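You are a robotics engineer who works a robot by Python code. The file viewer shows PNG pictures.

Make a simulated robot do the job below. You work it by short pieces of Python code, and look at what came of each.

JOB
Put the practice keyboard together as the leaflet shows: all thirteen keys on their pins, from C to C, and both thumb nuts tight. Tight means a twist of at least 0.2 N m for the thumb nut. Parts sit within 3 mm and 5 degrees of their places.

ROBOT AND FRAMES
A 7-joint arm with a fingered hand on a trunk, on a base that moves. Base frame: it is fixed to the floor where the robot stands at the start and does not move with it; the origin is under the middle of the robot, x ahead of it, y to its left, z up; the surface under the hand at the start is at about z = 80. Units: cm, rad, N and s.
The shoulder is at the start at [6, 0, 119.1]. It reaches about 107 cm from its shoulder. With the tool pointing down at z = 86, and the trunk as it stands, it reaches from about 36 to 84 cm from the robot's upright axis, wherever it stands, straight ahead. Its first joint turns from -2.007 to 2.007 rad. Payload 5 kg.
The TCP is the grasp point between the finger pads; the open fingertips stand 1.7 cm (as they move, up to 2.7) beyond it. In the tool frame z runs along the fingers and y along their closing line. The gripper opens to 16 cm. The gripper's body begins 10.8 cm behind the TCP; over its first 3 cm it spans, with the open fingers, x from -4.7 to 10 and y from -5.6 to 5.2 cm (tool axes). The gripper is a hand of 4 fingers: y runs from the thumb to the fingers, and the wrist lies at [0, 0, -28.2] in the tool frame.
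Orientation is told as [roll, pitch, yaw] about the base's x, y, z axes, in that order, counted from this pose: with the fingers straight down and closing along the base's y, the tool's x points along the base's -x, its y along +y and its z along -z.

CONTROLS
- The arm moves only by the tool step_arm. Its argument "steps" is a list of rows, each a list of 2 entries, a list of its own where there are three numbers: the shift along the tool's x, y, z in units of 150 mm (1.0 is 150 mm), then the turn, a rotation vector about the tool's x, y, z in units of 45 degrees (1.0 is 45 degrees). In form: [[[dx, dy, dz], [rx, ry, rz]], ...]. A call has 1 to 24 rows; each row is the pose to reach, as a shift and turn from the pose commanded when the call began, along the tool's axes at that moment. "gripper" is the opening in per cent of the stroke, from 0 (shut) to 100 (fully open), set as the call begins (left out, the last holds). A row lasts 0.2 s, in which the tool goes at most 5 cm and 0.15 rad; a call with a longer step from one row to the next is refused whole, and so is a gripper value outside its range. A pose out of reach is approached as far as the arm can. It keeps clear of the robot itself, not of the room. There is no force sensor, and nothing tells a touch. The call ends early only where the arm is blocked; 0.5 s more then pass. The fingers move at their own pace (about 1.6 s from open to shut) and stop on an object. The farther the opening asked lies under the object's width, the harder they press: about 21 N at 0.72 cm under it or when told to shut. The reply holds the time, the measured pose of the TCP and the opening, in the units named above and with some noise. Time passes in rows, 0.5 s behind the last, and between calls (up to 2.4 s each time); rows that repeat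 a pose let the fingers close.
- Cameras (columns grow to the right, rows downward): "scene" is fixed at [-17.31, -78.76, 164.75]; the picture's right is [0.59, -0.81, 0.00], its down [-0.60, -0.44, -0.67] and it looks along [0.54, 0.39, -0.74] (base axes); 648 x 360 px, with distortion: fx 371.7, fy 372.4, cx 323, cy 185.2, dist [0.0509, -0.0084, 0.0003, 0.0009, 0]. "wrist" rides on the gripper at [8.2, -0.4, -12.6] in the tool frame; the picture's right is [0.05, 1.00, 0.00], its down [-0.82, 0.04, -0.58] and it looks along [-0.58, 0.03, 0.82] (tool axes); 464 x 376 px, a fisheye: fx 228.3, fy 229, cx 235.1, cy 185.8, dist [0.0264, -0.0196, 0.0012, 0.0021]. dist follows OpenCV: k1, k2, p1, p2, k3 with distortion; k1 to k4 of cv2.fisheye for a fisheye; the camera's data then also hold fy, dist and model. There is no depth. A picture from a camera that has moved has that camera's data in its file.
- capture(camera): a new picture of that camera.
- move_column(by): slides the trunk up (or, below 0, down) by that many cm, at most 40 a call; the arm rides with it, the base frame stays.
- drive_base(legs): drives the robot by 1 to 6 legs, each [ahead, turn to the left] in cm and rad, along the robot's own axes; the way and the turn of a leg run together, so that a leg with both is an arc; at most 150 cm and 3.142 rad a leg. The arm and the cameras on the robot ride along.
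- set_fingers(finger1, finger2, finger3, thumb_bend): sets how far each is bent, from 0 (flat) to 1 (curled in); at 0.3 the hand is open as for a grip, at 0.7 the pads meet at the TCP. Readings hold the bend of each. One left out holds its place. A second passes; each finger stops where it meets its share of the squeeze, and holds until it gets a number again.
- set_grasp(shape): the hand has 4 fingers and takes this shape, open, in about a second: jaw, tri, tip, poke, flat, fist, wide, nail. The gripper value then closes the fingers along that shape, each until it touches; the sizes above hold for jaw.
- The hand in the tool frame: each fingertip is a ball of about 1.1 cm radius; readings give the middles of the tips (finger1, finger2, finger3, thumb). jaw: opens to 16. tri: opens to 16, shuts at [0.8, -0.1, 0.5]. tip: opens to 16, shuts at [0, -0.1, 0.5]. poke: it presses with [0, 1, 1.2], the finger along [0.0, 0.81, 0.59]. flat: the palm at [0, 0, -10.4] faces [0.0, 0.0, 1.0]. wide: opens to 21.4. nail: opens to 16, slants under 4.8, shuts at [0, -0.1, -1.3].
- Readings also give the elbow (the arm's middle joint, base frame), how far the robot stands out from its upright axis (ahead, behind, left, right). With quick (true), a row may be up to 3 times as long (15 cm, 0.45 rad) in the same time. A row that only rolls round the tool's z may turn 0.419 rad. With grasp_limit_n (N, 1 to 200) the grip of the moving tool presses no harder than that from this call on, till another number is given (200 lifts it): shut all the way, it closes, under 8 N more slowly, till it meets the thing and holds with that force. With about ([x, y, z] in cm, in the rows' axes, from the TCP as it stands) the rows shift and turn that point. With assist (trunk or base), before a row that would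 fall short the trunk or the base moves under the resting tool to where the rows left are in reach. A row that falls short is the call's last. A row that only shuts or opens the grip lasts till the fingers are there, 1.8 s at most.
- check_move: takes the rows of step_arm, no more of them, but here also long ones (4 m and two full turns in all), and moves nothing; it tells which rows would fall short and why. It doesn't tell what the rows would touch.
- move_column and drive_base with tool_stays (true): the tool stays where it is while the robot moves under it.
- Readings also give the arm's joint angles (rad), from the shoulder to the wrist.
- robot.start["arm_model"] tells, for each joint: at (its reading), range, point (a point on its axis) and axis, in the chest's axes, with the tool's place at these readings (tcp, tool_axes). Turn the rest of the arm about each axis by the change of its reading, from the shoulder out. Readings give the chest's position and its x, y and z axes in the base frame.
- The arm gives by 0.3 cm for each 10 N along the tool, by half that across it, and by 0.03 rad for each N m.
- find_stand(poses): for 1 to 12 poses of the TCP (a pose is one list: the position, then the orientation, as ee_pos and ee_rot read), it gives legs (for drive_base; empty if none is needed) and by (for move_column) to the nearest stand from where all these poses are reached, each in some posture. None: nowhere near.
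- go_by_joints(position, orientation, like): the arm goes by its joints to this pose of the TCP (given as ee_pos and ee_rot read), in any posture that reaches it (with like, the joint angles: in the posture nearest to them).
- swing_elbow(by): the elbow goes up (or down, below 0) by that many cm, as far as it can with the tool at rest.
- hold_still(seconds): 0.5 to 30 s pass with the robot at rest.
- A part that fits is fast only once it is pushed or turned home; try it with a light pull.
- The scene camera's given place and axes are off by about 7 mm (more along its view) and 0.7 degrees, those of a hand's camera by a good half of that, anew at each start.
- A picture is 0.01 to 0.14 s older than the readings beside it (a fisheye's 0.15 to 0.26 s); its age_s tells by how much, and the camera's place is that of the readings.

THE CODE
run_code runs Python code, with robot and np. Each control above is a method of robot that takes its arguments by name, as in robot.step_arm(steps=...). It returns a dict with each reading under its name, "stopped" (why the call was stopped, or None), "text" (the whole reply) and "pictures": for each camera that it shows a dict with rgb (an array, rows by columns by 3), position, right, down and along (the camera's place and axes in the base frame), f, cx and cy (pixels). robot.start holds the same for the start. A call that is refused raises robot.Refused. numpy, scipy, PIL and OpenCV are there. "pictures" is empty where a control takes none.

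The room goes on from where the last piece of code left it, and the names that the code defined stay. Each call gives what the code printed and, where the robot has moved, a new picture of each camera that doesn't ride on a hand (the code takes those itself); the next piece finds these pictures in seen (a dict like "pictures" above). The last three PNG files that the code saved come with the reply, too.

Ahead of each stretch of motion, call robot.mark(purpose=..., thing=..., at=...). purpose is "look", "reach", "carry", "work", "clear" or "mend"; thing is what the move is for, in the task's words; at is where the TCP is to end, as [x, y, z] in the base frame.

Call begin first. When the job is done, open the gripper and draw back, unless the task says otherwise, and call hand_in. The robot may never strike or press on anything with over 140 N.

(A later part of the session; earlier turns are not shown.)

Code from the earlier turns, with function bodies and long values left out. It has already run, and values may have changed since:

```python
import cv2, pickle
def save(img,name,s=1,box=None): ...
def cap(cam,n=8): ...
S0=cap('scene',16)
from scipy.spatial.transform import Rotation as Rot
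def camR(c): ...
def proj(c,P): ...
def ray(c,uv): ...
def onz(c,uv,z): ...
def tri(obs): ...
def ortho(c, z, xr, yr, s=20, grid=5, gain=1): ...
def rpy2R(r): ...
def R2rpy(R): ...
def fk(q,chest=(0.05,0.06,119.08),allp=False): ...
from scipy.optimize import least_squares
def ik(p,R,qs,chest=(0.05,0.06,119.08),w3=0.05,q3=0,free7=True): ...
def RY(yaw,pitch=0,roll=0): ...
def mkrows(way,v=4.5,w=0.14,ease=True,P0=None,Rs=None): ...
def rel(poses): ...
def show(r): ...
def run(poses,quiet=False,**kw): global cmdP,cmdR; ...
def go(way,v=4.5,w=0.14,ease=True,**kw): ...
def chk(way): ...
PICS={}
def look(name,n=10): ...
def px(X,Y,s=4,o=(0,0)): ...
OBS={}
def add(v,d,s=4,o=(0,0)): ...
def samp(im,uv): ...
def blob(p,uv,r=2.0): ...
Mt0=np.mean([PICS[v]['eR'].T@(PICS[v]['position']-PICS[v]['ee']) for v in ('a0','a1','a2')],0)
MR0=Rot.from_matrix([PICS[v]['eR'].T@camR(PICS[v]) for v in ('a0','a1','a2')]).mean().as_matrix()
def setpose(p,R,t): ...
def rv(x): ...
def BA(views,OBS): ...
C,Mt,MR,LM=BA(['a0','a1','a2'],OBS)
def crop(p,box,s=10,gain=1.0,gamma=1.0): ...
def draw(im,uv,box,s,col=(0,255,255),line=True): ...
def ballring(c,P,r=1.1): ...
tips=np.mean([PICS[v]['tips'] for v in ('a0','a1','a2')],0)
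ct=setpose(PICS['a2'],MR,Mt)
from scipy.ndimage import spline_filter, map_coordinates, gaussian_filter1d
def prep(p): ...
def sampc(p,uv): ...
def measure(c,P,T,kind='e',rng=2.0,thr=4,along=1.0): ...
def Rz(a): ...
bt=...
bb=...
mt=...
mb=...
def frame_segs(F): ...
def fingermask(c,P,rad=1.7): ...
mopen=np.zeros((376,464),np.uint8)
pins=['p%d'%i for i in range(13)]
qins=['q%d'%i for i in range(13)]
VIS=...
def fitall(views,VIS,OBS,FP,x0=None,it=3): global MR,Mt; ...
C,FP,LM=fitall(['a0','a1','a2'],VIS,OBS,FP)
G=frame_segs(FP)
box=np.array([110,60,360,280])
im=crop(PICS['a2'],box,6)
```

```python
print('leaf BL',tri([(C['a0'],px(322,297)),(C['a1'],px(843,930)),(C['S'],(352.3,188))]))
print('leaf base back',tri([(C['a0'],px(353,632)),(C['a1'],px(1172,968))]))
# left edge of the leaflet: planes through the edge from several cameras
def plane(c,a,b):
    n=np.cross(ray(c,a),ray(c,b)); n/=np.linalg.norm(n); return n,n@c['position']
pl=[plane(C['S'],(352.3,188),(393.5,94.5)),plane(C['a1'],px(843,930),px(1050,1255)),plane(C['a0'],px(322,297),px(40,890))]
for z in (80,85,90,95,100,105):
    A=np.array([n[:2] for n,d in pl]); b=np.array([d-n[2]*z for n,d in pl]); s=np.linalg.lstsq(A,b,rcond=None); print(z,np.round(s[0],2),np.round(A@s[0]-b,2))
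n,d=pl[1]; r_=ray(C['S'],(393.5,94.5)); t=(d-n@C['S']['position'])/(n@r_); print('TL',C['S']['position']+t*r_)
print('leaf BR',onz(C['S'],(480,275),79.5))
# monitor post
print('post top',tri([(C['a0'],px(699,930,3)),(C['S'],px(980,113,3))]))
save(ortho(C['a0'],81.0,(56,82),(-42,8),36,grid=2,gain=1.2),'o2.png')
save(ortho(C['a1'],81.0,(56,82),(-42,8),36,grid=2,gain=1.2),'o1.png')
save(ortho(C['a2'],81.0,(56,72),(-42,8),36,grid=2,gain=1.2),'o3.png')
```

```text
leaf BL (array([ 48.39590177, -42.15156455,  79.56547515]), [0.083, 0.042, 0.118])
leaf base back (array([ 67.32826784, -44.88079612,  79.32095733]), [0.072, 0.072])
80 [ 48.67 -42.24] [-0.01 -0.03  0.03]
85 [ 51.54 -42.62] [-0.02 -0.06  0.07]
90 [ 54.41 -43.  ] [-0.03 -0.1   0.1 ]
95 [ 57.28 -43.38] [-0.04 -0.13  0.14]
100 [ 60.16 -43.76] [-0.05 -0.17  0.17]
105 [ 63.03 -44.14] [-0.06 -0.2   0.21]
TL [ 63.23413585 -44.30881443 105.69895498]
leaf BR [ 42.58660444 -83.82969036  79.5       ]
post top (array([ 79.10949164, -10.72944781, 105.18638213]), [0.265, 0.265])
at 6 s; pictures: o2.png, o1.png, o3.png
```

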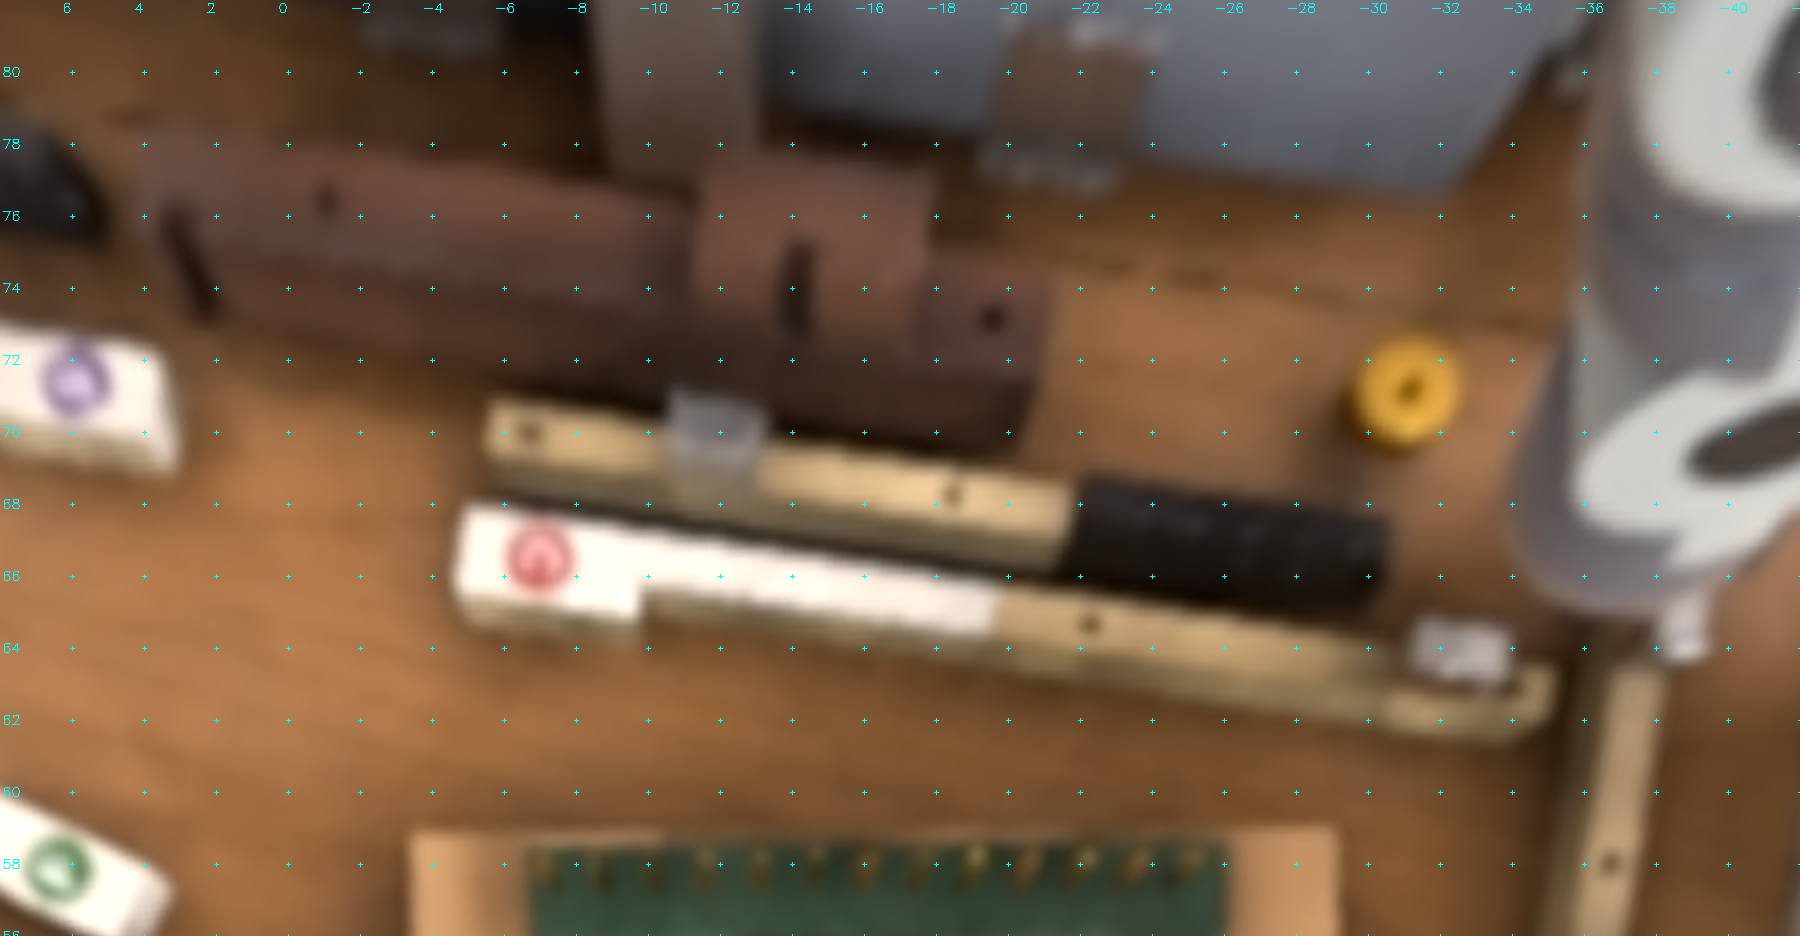

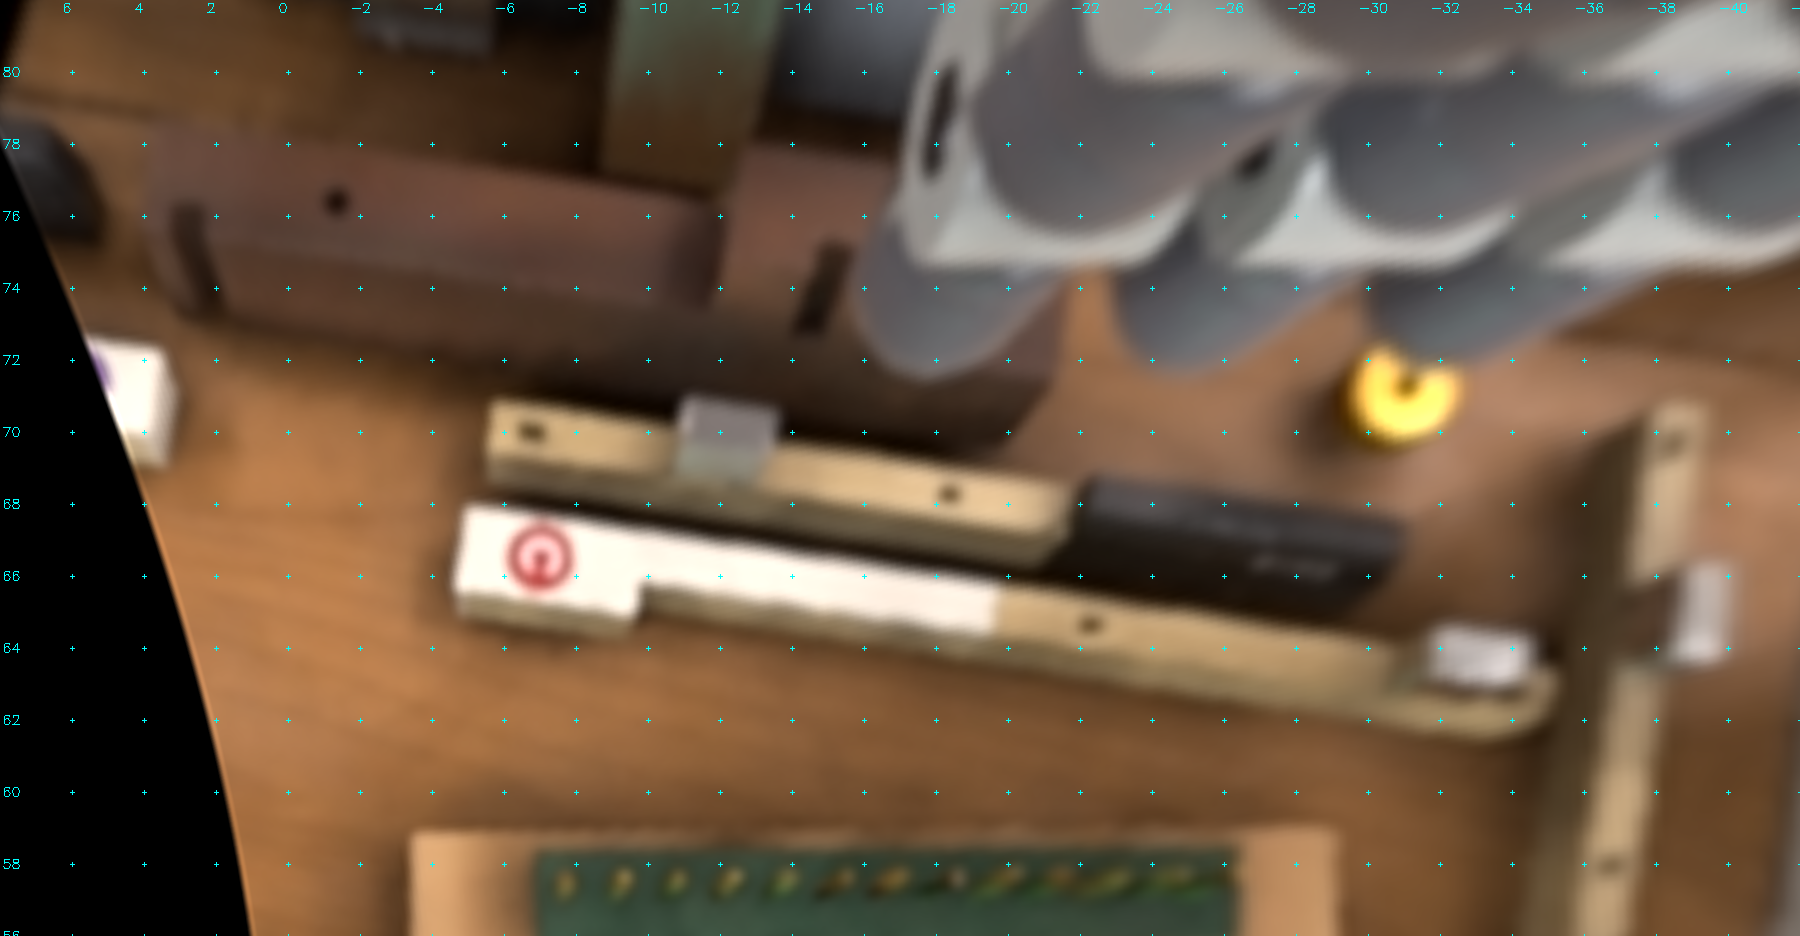

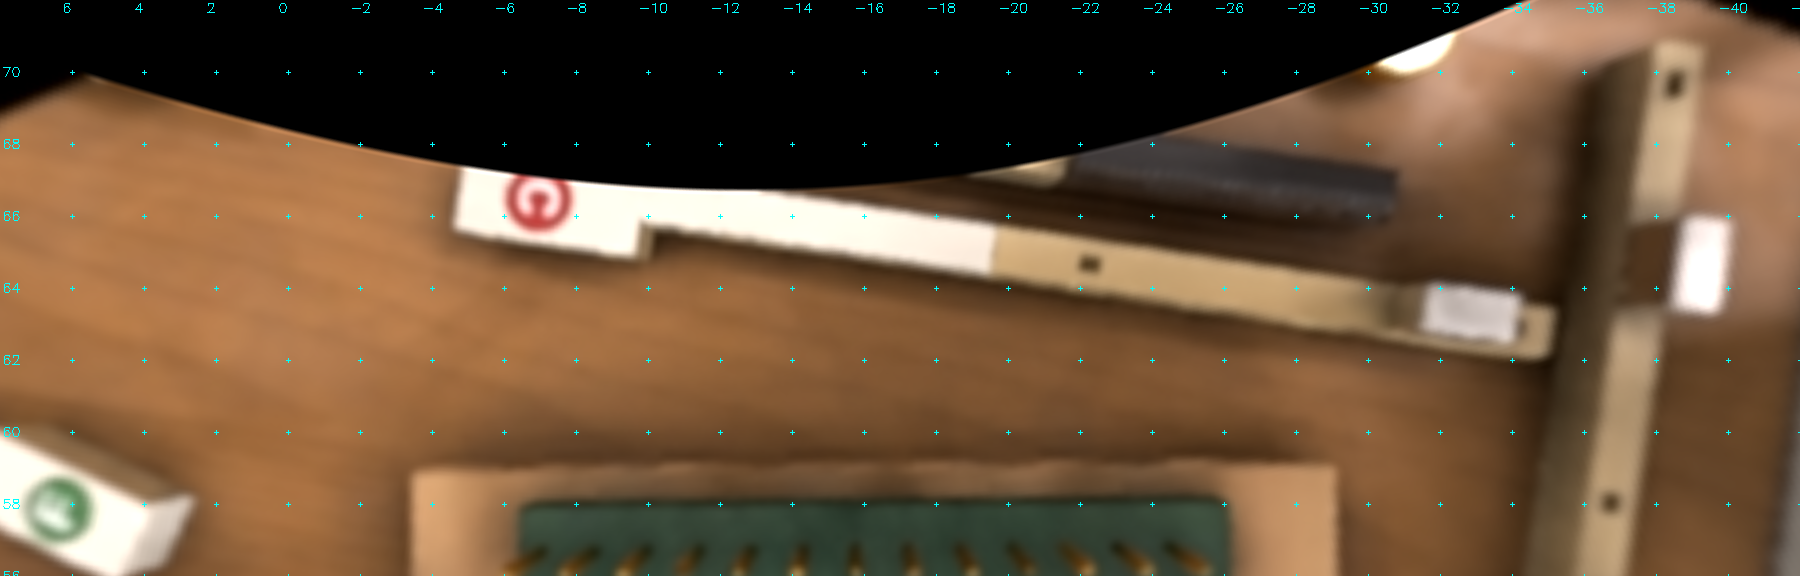

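```python
def kpose(h,a,u,v,z,dyaw=0):
    return np.array([h[0]+u*np.cos(a)-v*np.sin(a),h[1]+u*np.sin(a)+v*np.cos(a),z]),RY(np.degrees(a)+180+dyaw)
hC=np.array([64.66,-22.27]); aC=np.radians(-97.9)
P,R=kpose(hC,aC,9.0,0,86.5)
way=[((61.5,-28,91),RY(-265)),(P,R)]
chk(way)
r=go(way,gripper=14.5)
print(r['text'])
p=look('c1',16); save(p['rgb'],'w.png',4)
```

```text
every row is in reach
fingertips at the last pose, as now bent (base frame): [[54.0, -32.9, 86.0], [54.5, -29.9, 86.0], [54.9, -27.0, 86.0], [72.5, -32.4, 86.2]]
t 9.2 pos [63.35, -31.15, 86.63] rot [ 0.17  0.   81.93] open 2.45 stop None | err [-0.07  0.03  0.13] [ 0.02  0.17 -0.17] q [-0.021, 1.169, -0.89, 1.367, 0.611, 1.251, 1.899]
time: 9.2
ee_pos: [63.35, -31.15, 86.63]
ee_rot: [0.003, 0.0, 1.43]
opening: 2.45
shape: jaw
bend: [0.65, 0.65, 0.65, 0.64]
fingertips: [[3.05, 2.07, 0.6], [0.02, 2.11, 0.63], [-2.97, 2.11, 0.65], [-0.01, -2.37, 0.4]]
joint angles: [-0.021, 1.169, -0.89, 1.367, 0.611, 1.251, 1.899]
elbow: [42.89, -2.23, 131.89]
joints allow a turn about the tool's z of: [1.571, -5.934]
trunk travel left (down, up): [-80.0, 19.0]
robot x, y, heading: [0.01, 0.25, 0.002]
stands out: [71.4, 30.2, 34.5, 42.0]
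chest position: [0.05, 0.04, 119.11]
chest axes: [[1.0, 0.0001, -0.0001], [-0.0001, 1.0, 0.0002], [0.0001, -0.0002, 1.0]]
at 9 s; pictures: scene, w.png
```

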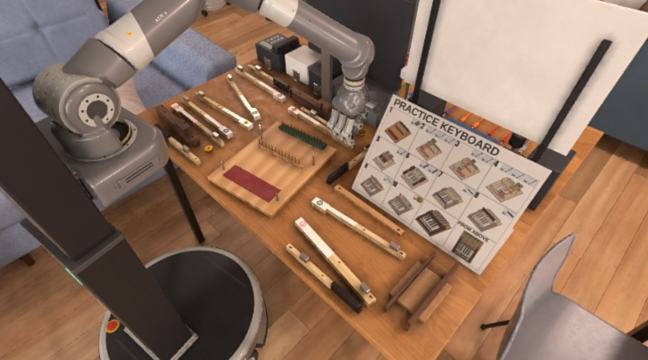

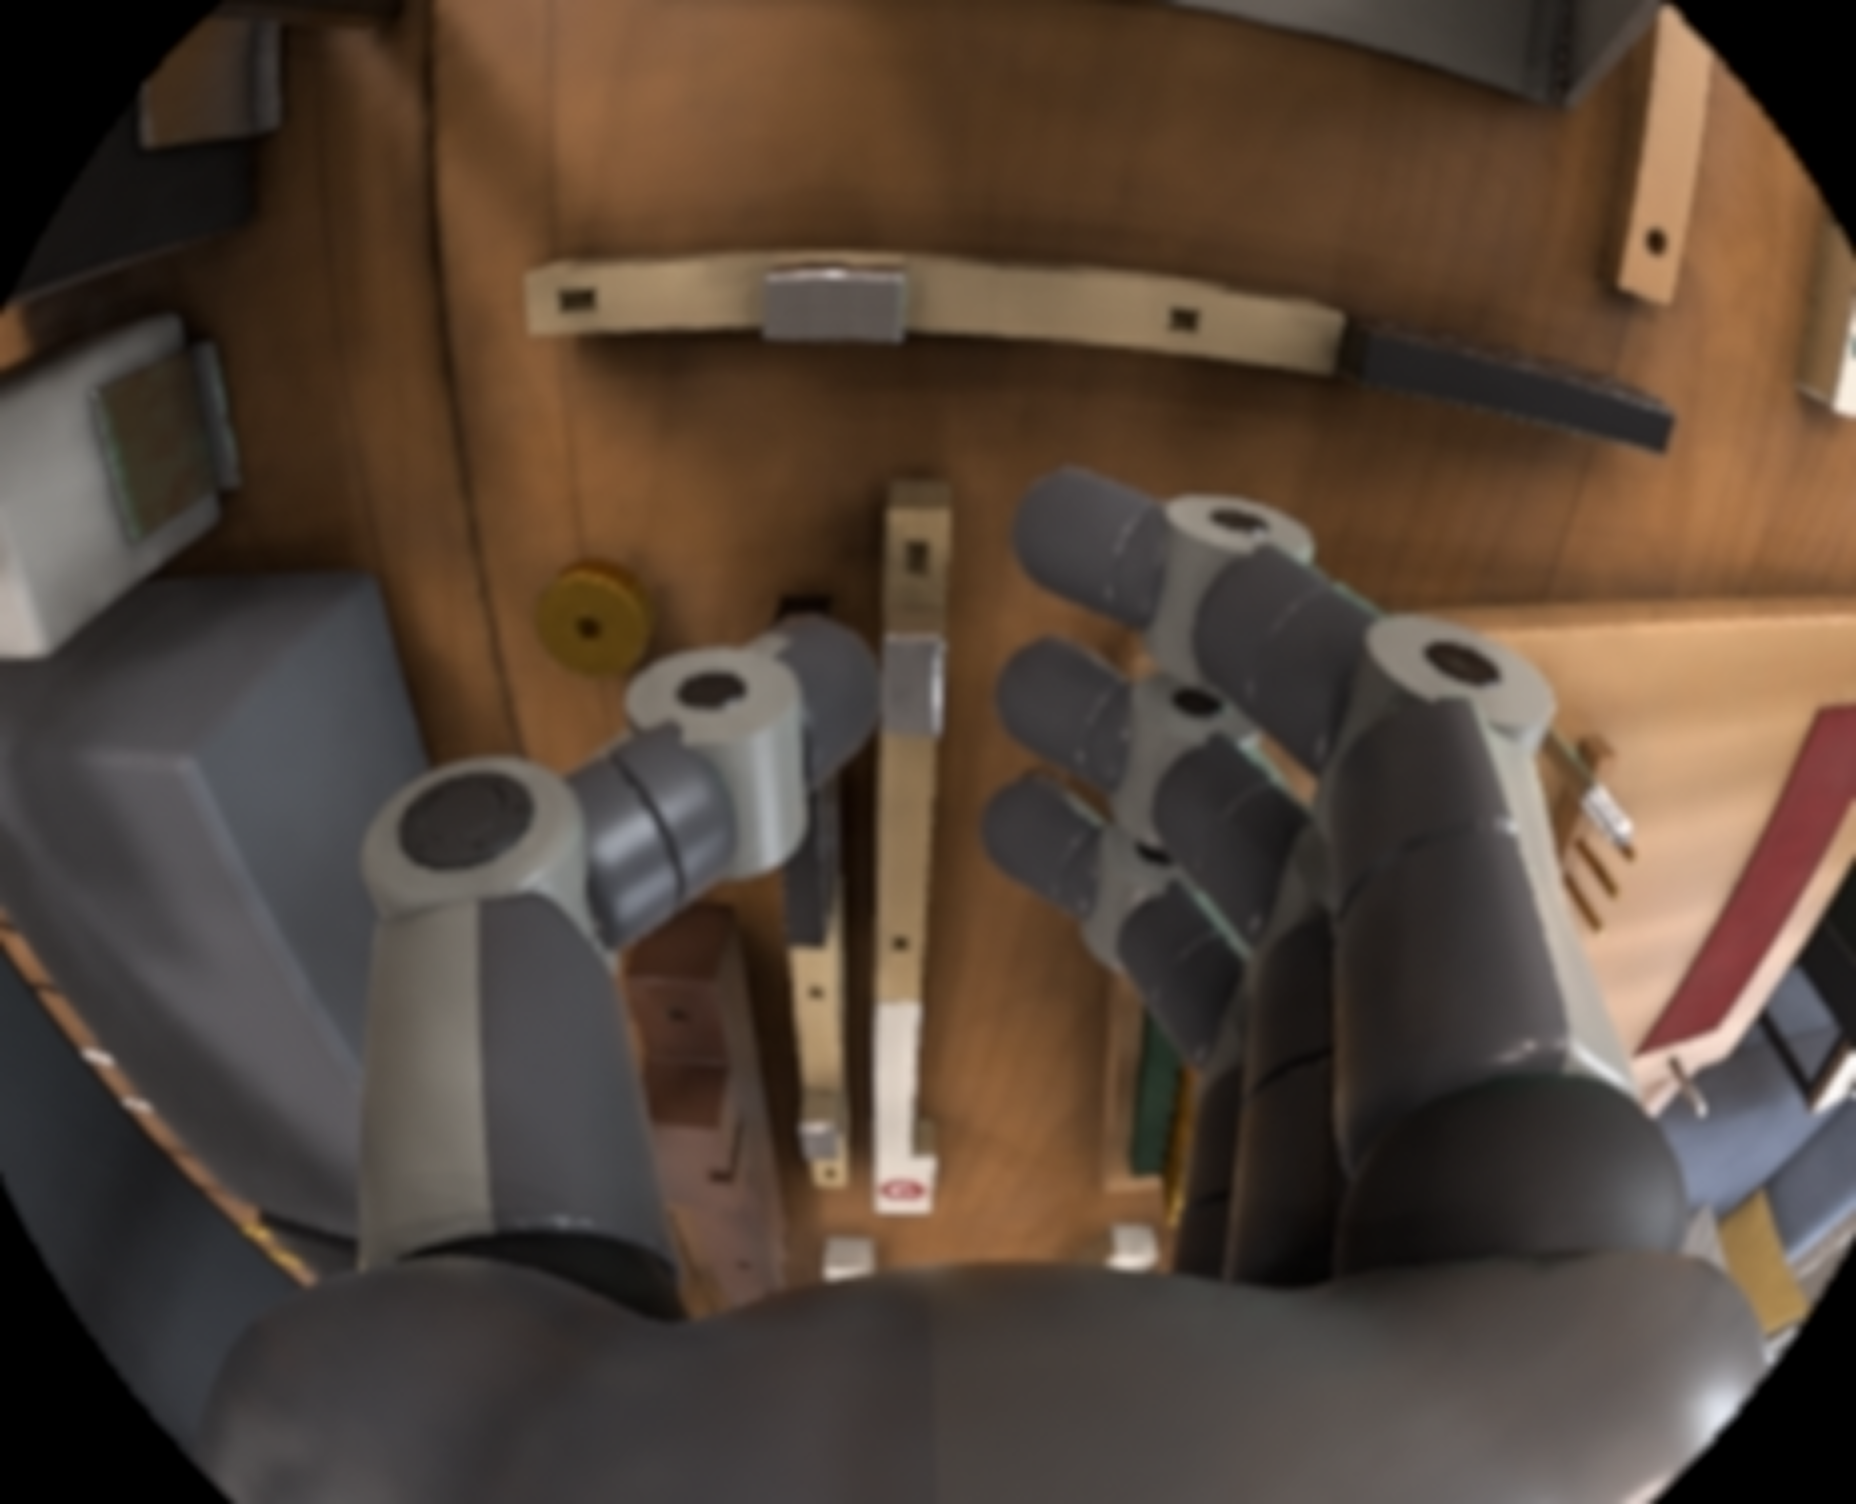

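```python
add('c1',dict(hC=(900,943),hK2=(1184,319),oK2=(577,299),hK1=(816,992),oK1=(829,1174),hR1=(1656,241),hN1=(589,628),tC=(902,1190),hW1b=(678,1014),hW1f=(745,1265)))
for k in ('hC','hK1','oK1','hN1','hW1b'):
    b=blob(PICS['c1'],OBS[k]['c1'],2.2); print(k,b-OBS[k]['c1'])
    if np.linalg.norm(b-OBS[k]['c1'])<0.7: OBS[k]['c1']=b
def camof(p):
    R=p['eR']; t=(p['ee']+p['position']-R@Mt0)/2
    c=setpose(p,R@MR,t+R@Mt); c['tP']=t; c['tR']=R; return c
C['c1']=camof(PICS['c1'])
C,FP,LM=fitall(['a0','a1','a2','c1'],VIS,OBS,FP,it=2)
for k in LM: print(k,np.round(LM[k],2),end='; ')
ct=setpose(PICS['c1'],MR,Mt)
def onx(c,uv,x):
    d=ray(c,uv); return c['position']+d*((x-c['position'][0])/d[0])
print()
for nm,uv,x in (('f1 dip',(1239,519),4.05),('f1 pip',(1461,664),4.15),('f2 dip',(1196,702),1.05),('th dip',(712,691),1.25),('th pip',(467,821),1.5)): print(nm,np.round(onx(ct,px(*uv),x),2))
box=np.array([140,100,340,260]); im=crop(PICS['c1'],box,8,1.3,0.8)
for t in PICS['c1']['tips']: draw(im,ballring(ct,t),box,8)
save(im,'t.png')
S1=cap('scene',8); save(crop(S1,(310,60,400,170),12),'s.png')
```

```text
hC [0.00167937 0.02026325]
hK1 [-0.10532449  0.09837476]
oK1 [ 0.19002629 -0.20426602]
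hN1 [-0.1486537  -0.03988376]
hW1b [0.18308475 0.23578203]
a0  bL 0.08/0.05(16) bR -0.04/0.12(16) gF0 -0.03/0.21(16) gR -0.01/0.07(4) gL -0.06/0.13(2)
a1  bL -0.00/0.08(24) bR -0.04/0.17(17) bF 0.00/0.09(13) rF -0.05/0.06(13) rB 0.06/0.11(13) rL -0.11/0.07(6) gF0 -0.01/0.36(16) gR 0.13/0.13(4) sR 0.29/0.25(5) dL -0.04/0.11(4) bB 0.06/0.20(14)
a2  bL 0.04/0.29(19) bR 0.05/0.25(24) rF 0.08/0.12(16) rB -0.11/0.22(16) rL 0.07/0.07(6) rR 0.04/0.06(6) gF 0.01/0.11(16) gB0 -0.01/0.17(16) gL 0.25/0.26(2) gR -0.03/0.20(4) aB 0.00/0.20(16) aB0 0.01/0.14(16) sL 0.32/0.35(6) sR 0.21/0.53(6) dL -0.14/0.08(4) dR 0.02/0.05(4) p0 0.01/0.14(3) p1 0.04/0.10(3) p2 -0.17/0.01(3) p3 0.08/0.02(3) p4 0.03/0.05(3) p5 0.01/0.06(3) p6 -0.12/0.10(3) p7 0.05/0.02(3) p8 -0.05/0.11(3) p9 -0.04/0.04(3) p10 -0.01/0.05(3) p11 0.02/0.03(3) p12 0.03/0.05(3) q0 0.43/0.13(2) q1 0.24/0.03(2) q2 0.02/0.10(2) q3 -0.23/0.00(2) q4 -0.20/0.03(2) q5 -0.07/0.07(2) q6 -0.01/0.01(2) q7 0.15/0.02(2) q8 0.08/0.03(2) q9 -0.06/0.05(2) q10 -0.04/0.03(2) q11 0.24/0.01(2) q12 -0.02/0.07(2)
S  bL -0.12/0.12(24) bB -0.38/0.51(16) rF -0.01/0.08(16) rB 0.03/0.07(16) rL 0.20/0.06(6) rR -0.02/0.18(6) sL 0.06/0.09(4) sR 0.03/0.03(6) dL 0.13/0.17(4) dR -0.00/0.14(4) gF0 0.01/0.09(16) p0 -0.02/0.09(3) p1 0.06/0.13(3) p2 -0.02/0.12(3) p3 0.01/0.06(3) p4 0.09/0.07(3) p5 -0.07/0.05(3) p6 -0.06/0.05(3) p7 -0.07/0.02(3) p8 -0.01/0.05(3) p9 0.01/0.09(3) p10 -0.03/0.04(3) p11 0.17/0.02(3) p12 0.01/0.03(3)
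mount [  8.325  -0.336 -12.405] [-0.04  0.16 -0.15] sd [0.058 0.071 0.223] [0.1  0.18 0.23]
scene [ 0.5  -0.25  0.02] [-0.06  0.    0.31]
a0 [-0.009 -0.005 -0.039] [-0.13 -0.01 -0.15]
a1 [ 0.049 -0.015  0.051] [-0.01 -0.11  0.56]
a2 [-0.013  0.079  0.071] [-0.09  0.03  1.11]
c1 [-0.017 -0.023 -0.161] [-0.03 -0.06 -0.1 ]
{'x': (45.316, 0.061), 'y': (-16.352, 0.061), 'a': (0.012, 0.004), 'z': (81.221, 0.252), 'uF': (-19.636, 0.08), 'uB': (13.685, 0.063), 'hw': (12.771, 0.044), 'r0': (-16.676, 0.066), 'r1': (-10.948, 0.049), 'rw': (9.37, 0.035), 'rh': (0.112, 0.018), 'g0': (10.342, 0.053), 'g1': (12.892, 0.06), 'gw': (9.389, 0.046), 'gh': (1.128, 0.08), 'bu': (0.356, 0.039), 'bh': (1.075, 0.027), 'v0': (8.744, 0.037), 'pitch': (1.374, 0.006), 'ub': (11.711, 0.051), 'us': (3.271, 0.04), 'vs': (10.869, 0.041), 'ud': (-14.38, 0.069)}
hC [ 64.52 -21.74  82.54]; hK2 [ 58.12 -36.54  81.21]; oK2 [ 69.72 -38.21  81.16]; tE [51.56  4.83 81.27]; tF [57.66  6.35 81.14]; tA [44.28  7.37 81.2 ]; hE [52.86 20.09 81.21]; hA [46.61 22.44 81.23]; hD [41.16 16.8  81.18]; hK1 [ 68.22 -18.25  81.19]; oK1 [69.88 -6.66 81.18]; tC [66.23 -6.92 81.6 ]; tG [ 37.42 -37.96  81.28]; hR1 [ 46.02 -39.1   80.39]; hR2 [ 42.92 -60.6   80.41]; hN1 [ 71.36 -30.96  81.08]; hG [ 36.89 -53.3   81.24]; hW1f [74.54 -1.54 83.22]; hN2 [34.82  5.89 81.05]; tB [71.02  5.83 81.4 ]; tD [43.24 31.83 81.35]; hW1b [ 72.06 -19.09  82.62]; hW2b [34.33 12.65 82.74]; hW2f [37.54 30.25 83.15]; 
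f1 dip [ 4.05  4.16 -0.52]
f1 pip [ 4.15  5.65 -4.54]
f2 dip [ 1.05  4.06 -0.68]
th dip [ 1.25 -3.28 -1.32]
th pip [ 1.5  -5.65 -4.77]
at 9 s; pictures: t.png, s.png
```

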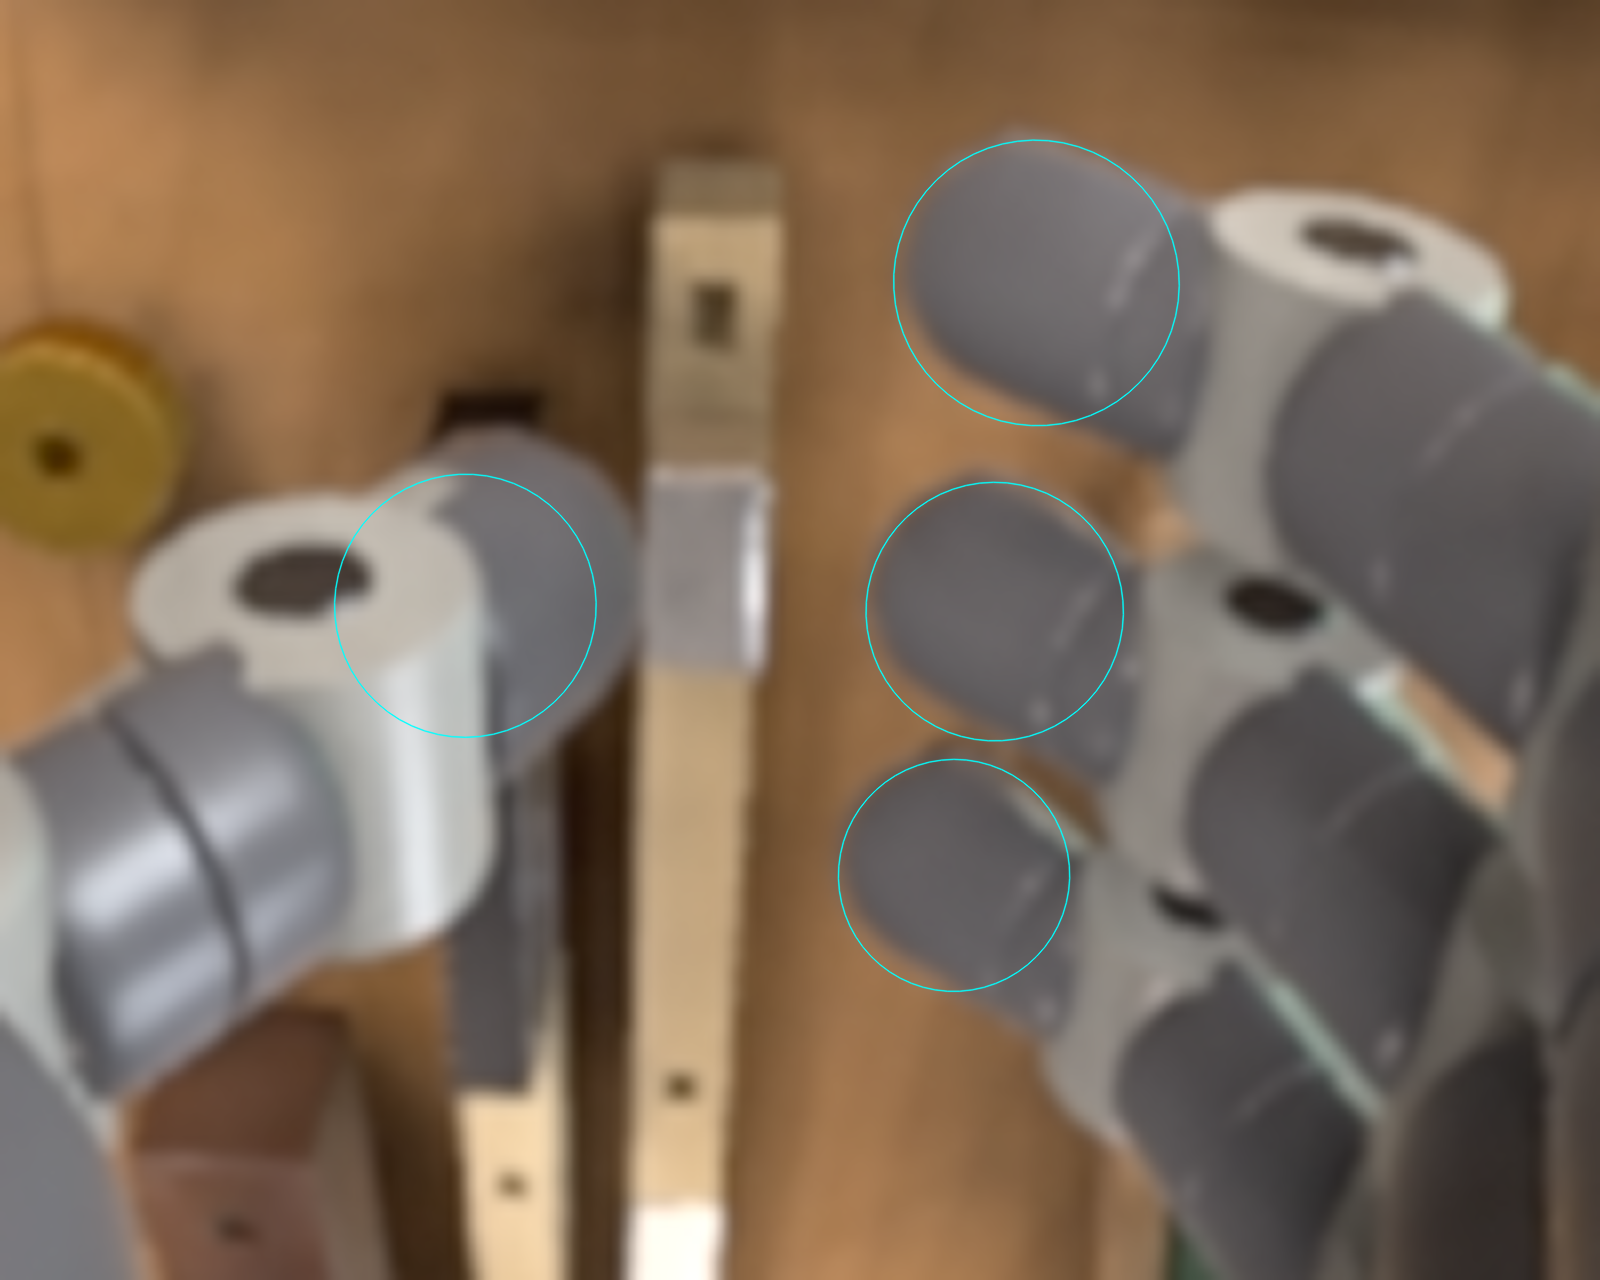

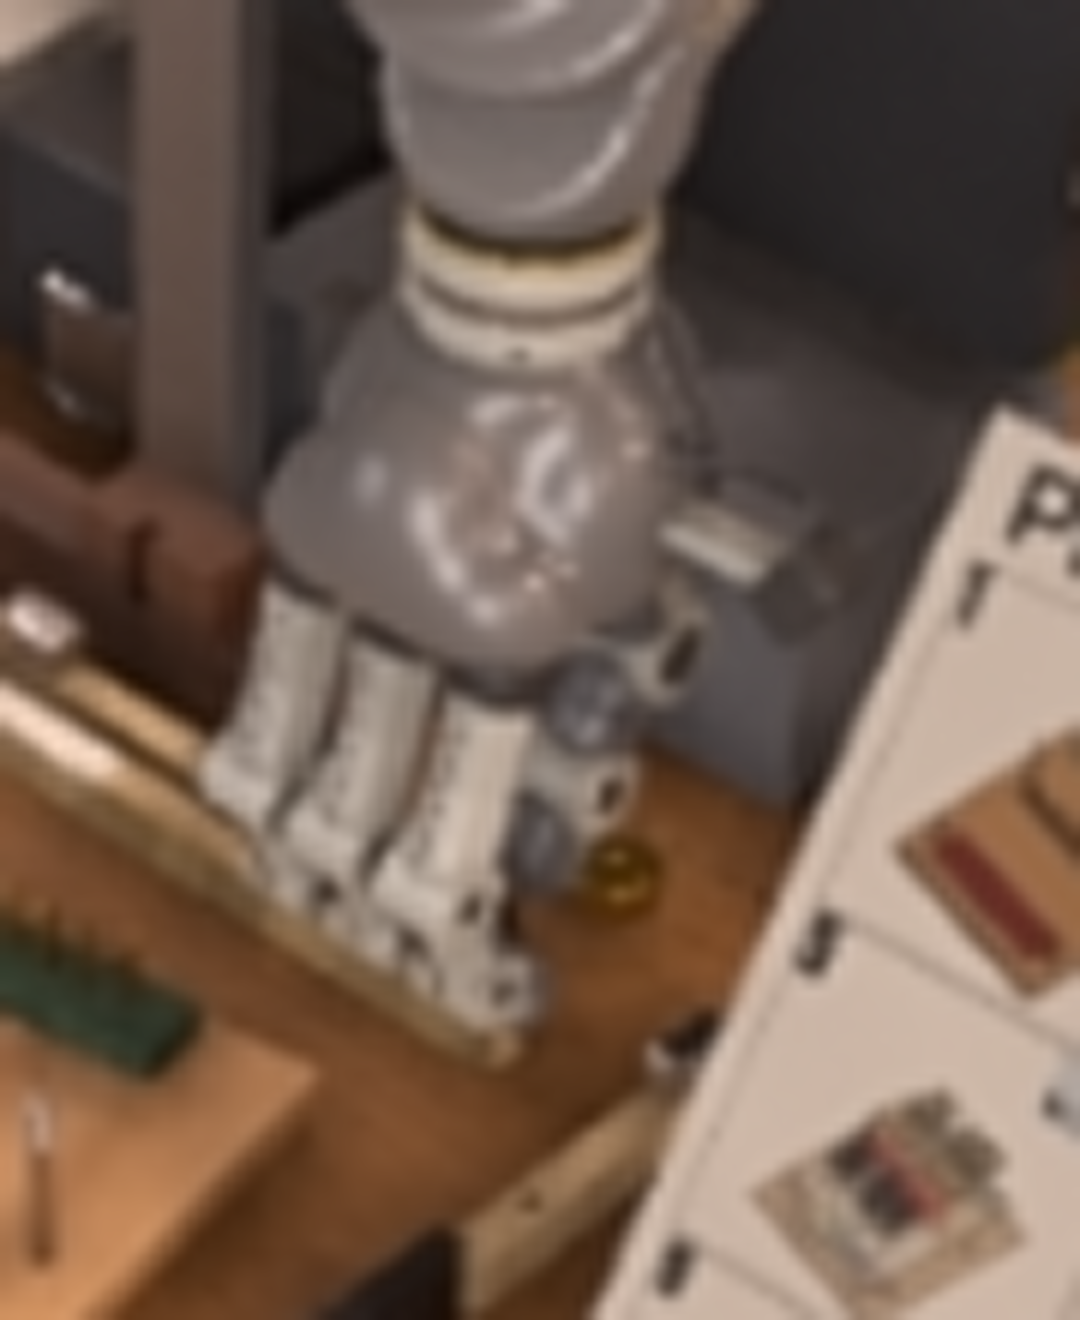

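```python
for k in ('hC','tC','hK1','oK1','hK2','oK2','hR1','hN1'):
    print(k,{v:np.round(proj(C[v],LM[k])-uv,2) for v,uv in OBS[k].items()}, {v:np.round(onz(C[v],uv,81.2)[:2],2) for v,uv in OBS[k].items()})
print(C['c1']['position'],C['c1']['tP'])
save(ortho(C['c1'],81.2,(56,76),(-42,2),40,grid=2,gain=1.2),'o2.png')
```

```text
hC {'a2': array([-0.09,  0.03]), 'a1': array([1.99, 1.79]), 'a0': array([0.37, 2.6 ]), 'c1': array([ 6.06, -0.27])} {'a2': array([ 64.66, -22.1 ]), 'a1': array([ 64.66, -22.14]), 'a0': array([ 64.66, -22.12]), 'c1': array([ 65.37, -20.3 ])}
tC {'a1': array([0.11, 0.12]), 'a0': array([0.13, 0.41]), 'S': array([-0.19, -0.28]), 'c1': array([ 4.41, -3.03])} {'a1': array([66.39, -6.92]), 'a0': array([66.36, -6.9 ]), 'S': array([66.54, -6.73]), 'c1': array([67.15, -5.12])}
hK1 {'a1': array([-0.19,  0.13]), 'a0': array([ 0.27, -0.05]), 'c1': array([-0.13,  0.03])} {'a1': array([ 68.24, -18.22]), 'a0': array([ 68.23, -18.31]), 'c1': array([ 68.2 , -18.27])}
oK1 {'a1': array([-0.07, -0.17]), 'a0': array([-0.28, -0.02]), 'c1': array([-0.1 ,  0.09])} {'a1': array([69.88, -6.68]), 'a0': array([69.86, -6.61]), 'c1': array([69.84, -6.74])}
hK2 {'a2': array([-0.06,  0.46]), 'a1': array([ 0.16, -0.07]), 'a0': array([-0.08, -0.21]), 'S': array([ 0.21, -0.12]), 'c1': array([-0.12,  0.02])} {'a2': array([ 58.18, -36.54]), 'a1': array([ 58.09, -36.58]), 'a0': array([ 58.17, -36.54]), 'S': array([ 58.05, -36.51]), 'c1': array([ 58.1 , -36.54])}
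oK2 {'a2': array([-0.2 , -0.02]), 'a1': array([-0.09,  0.54]), 'c1': array([-0.03,  0.  ])} {'a2': array([ 69.72, -38.21]), 'a1': array([ 69.67, -38.01]), 'c1': array([ 69.7 , -38.22])}
hR1 {'a1': array([0.21, 0.03]), 'a0': array([-0.04, -0.11]), 'S': array([0.11, 0.13]), 'c1': array([0.01, 0.07])} {'a1': array([ 46.12, -38.27]), 'a0': array([ 46.02, -38.54]), 'S': array([ 45.44, -39.43]), 'c1': array([ 46.75, -39.12])}
hN1 {'a1': array([-0.59, -0.09]), 'a0': array([0.09, 0.26]), 'S': array([ 0.36, -0.76]), 'c1': array([ 0.04, -0.03])} {'a1': array([ 71.42, -30.88]), 'a0': array([ 71.21, -30.91]), 'S': array([ 70.81, -31.15]), 'c1': array([ 71.3 , -31.02])}
[ 62.55835421 -39.50361519  98.8148778 ] [ 63.38302627 -31.21535866  86.40769345]
at 9 s; pictures: o2.png
```

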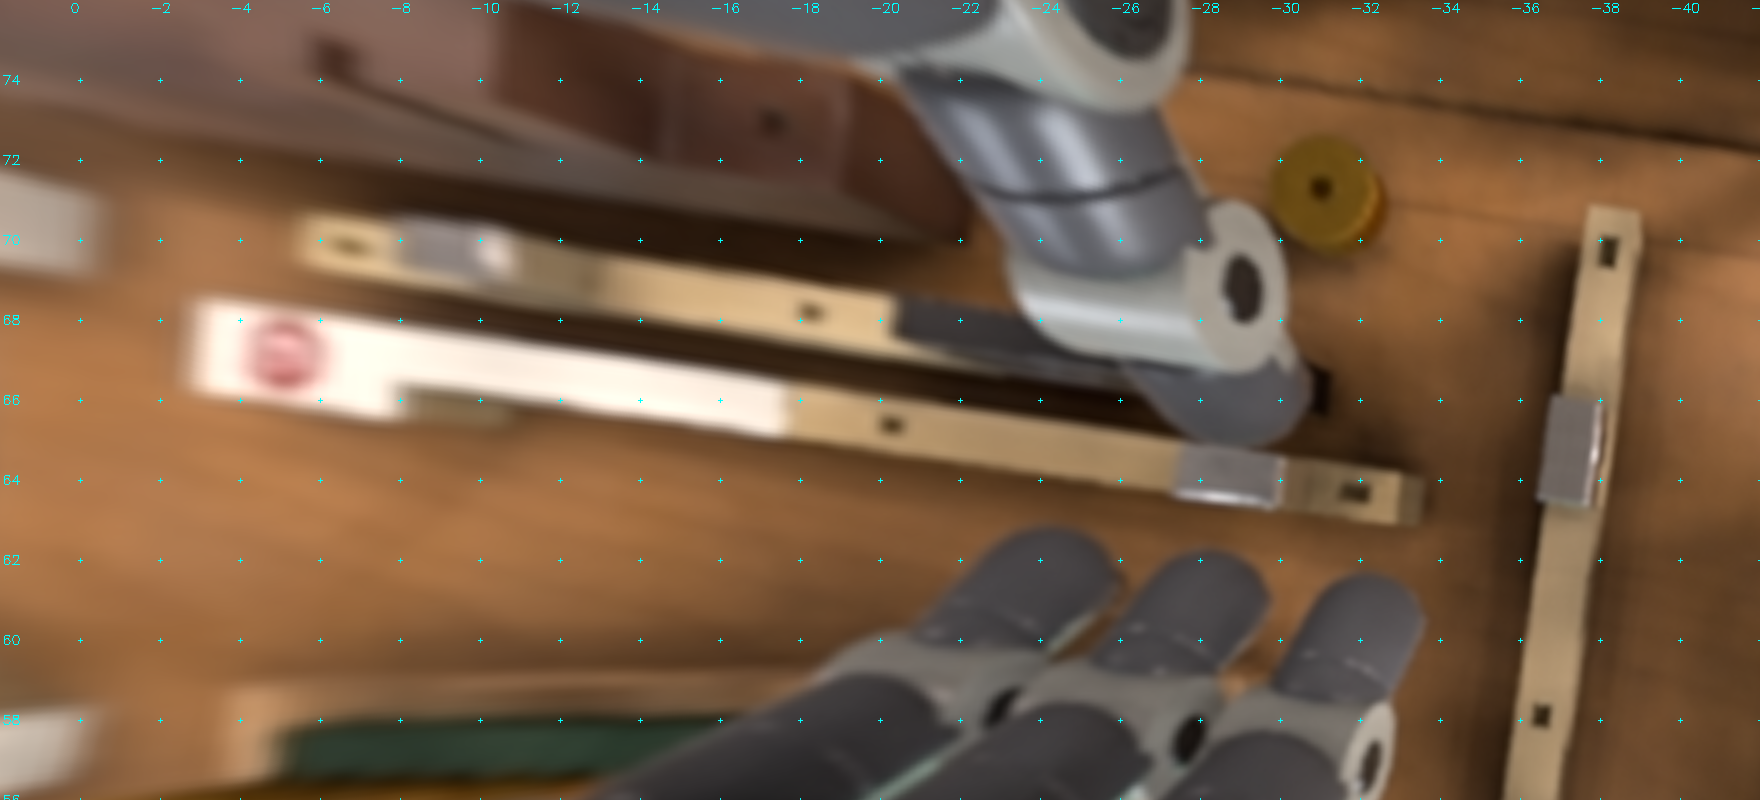

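```python
a=crop(S0,(130,50,500,340),4); b=crop(S1,(130,50,500,340),4)
d=np.clip(np.abs(a.astype(float)-b*np.median(a/(b+1.0)))*3,0,255)
save(d,'d.png')
save(np.hstack([crop(S0,(280,85,380,165),9),crop(S1,(280,85,380,165),9)]),'s.png')
```

```text
at 9 s; pictures: d.png, s.png
```

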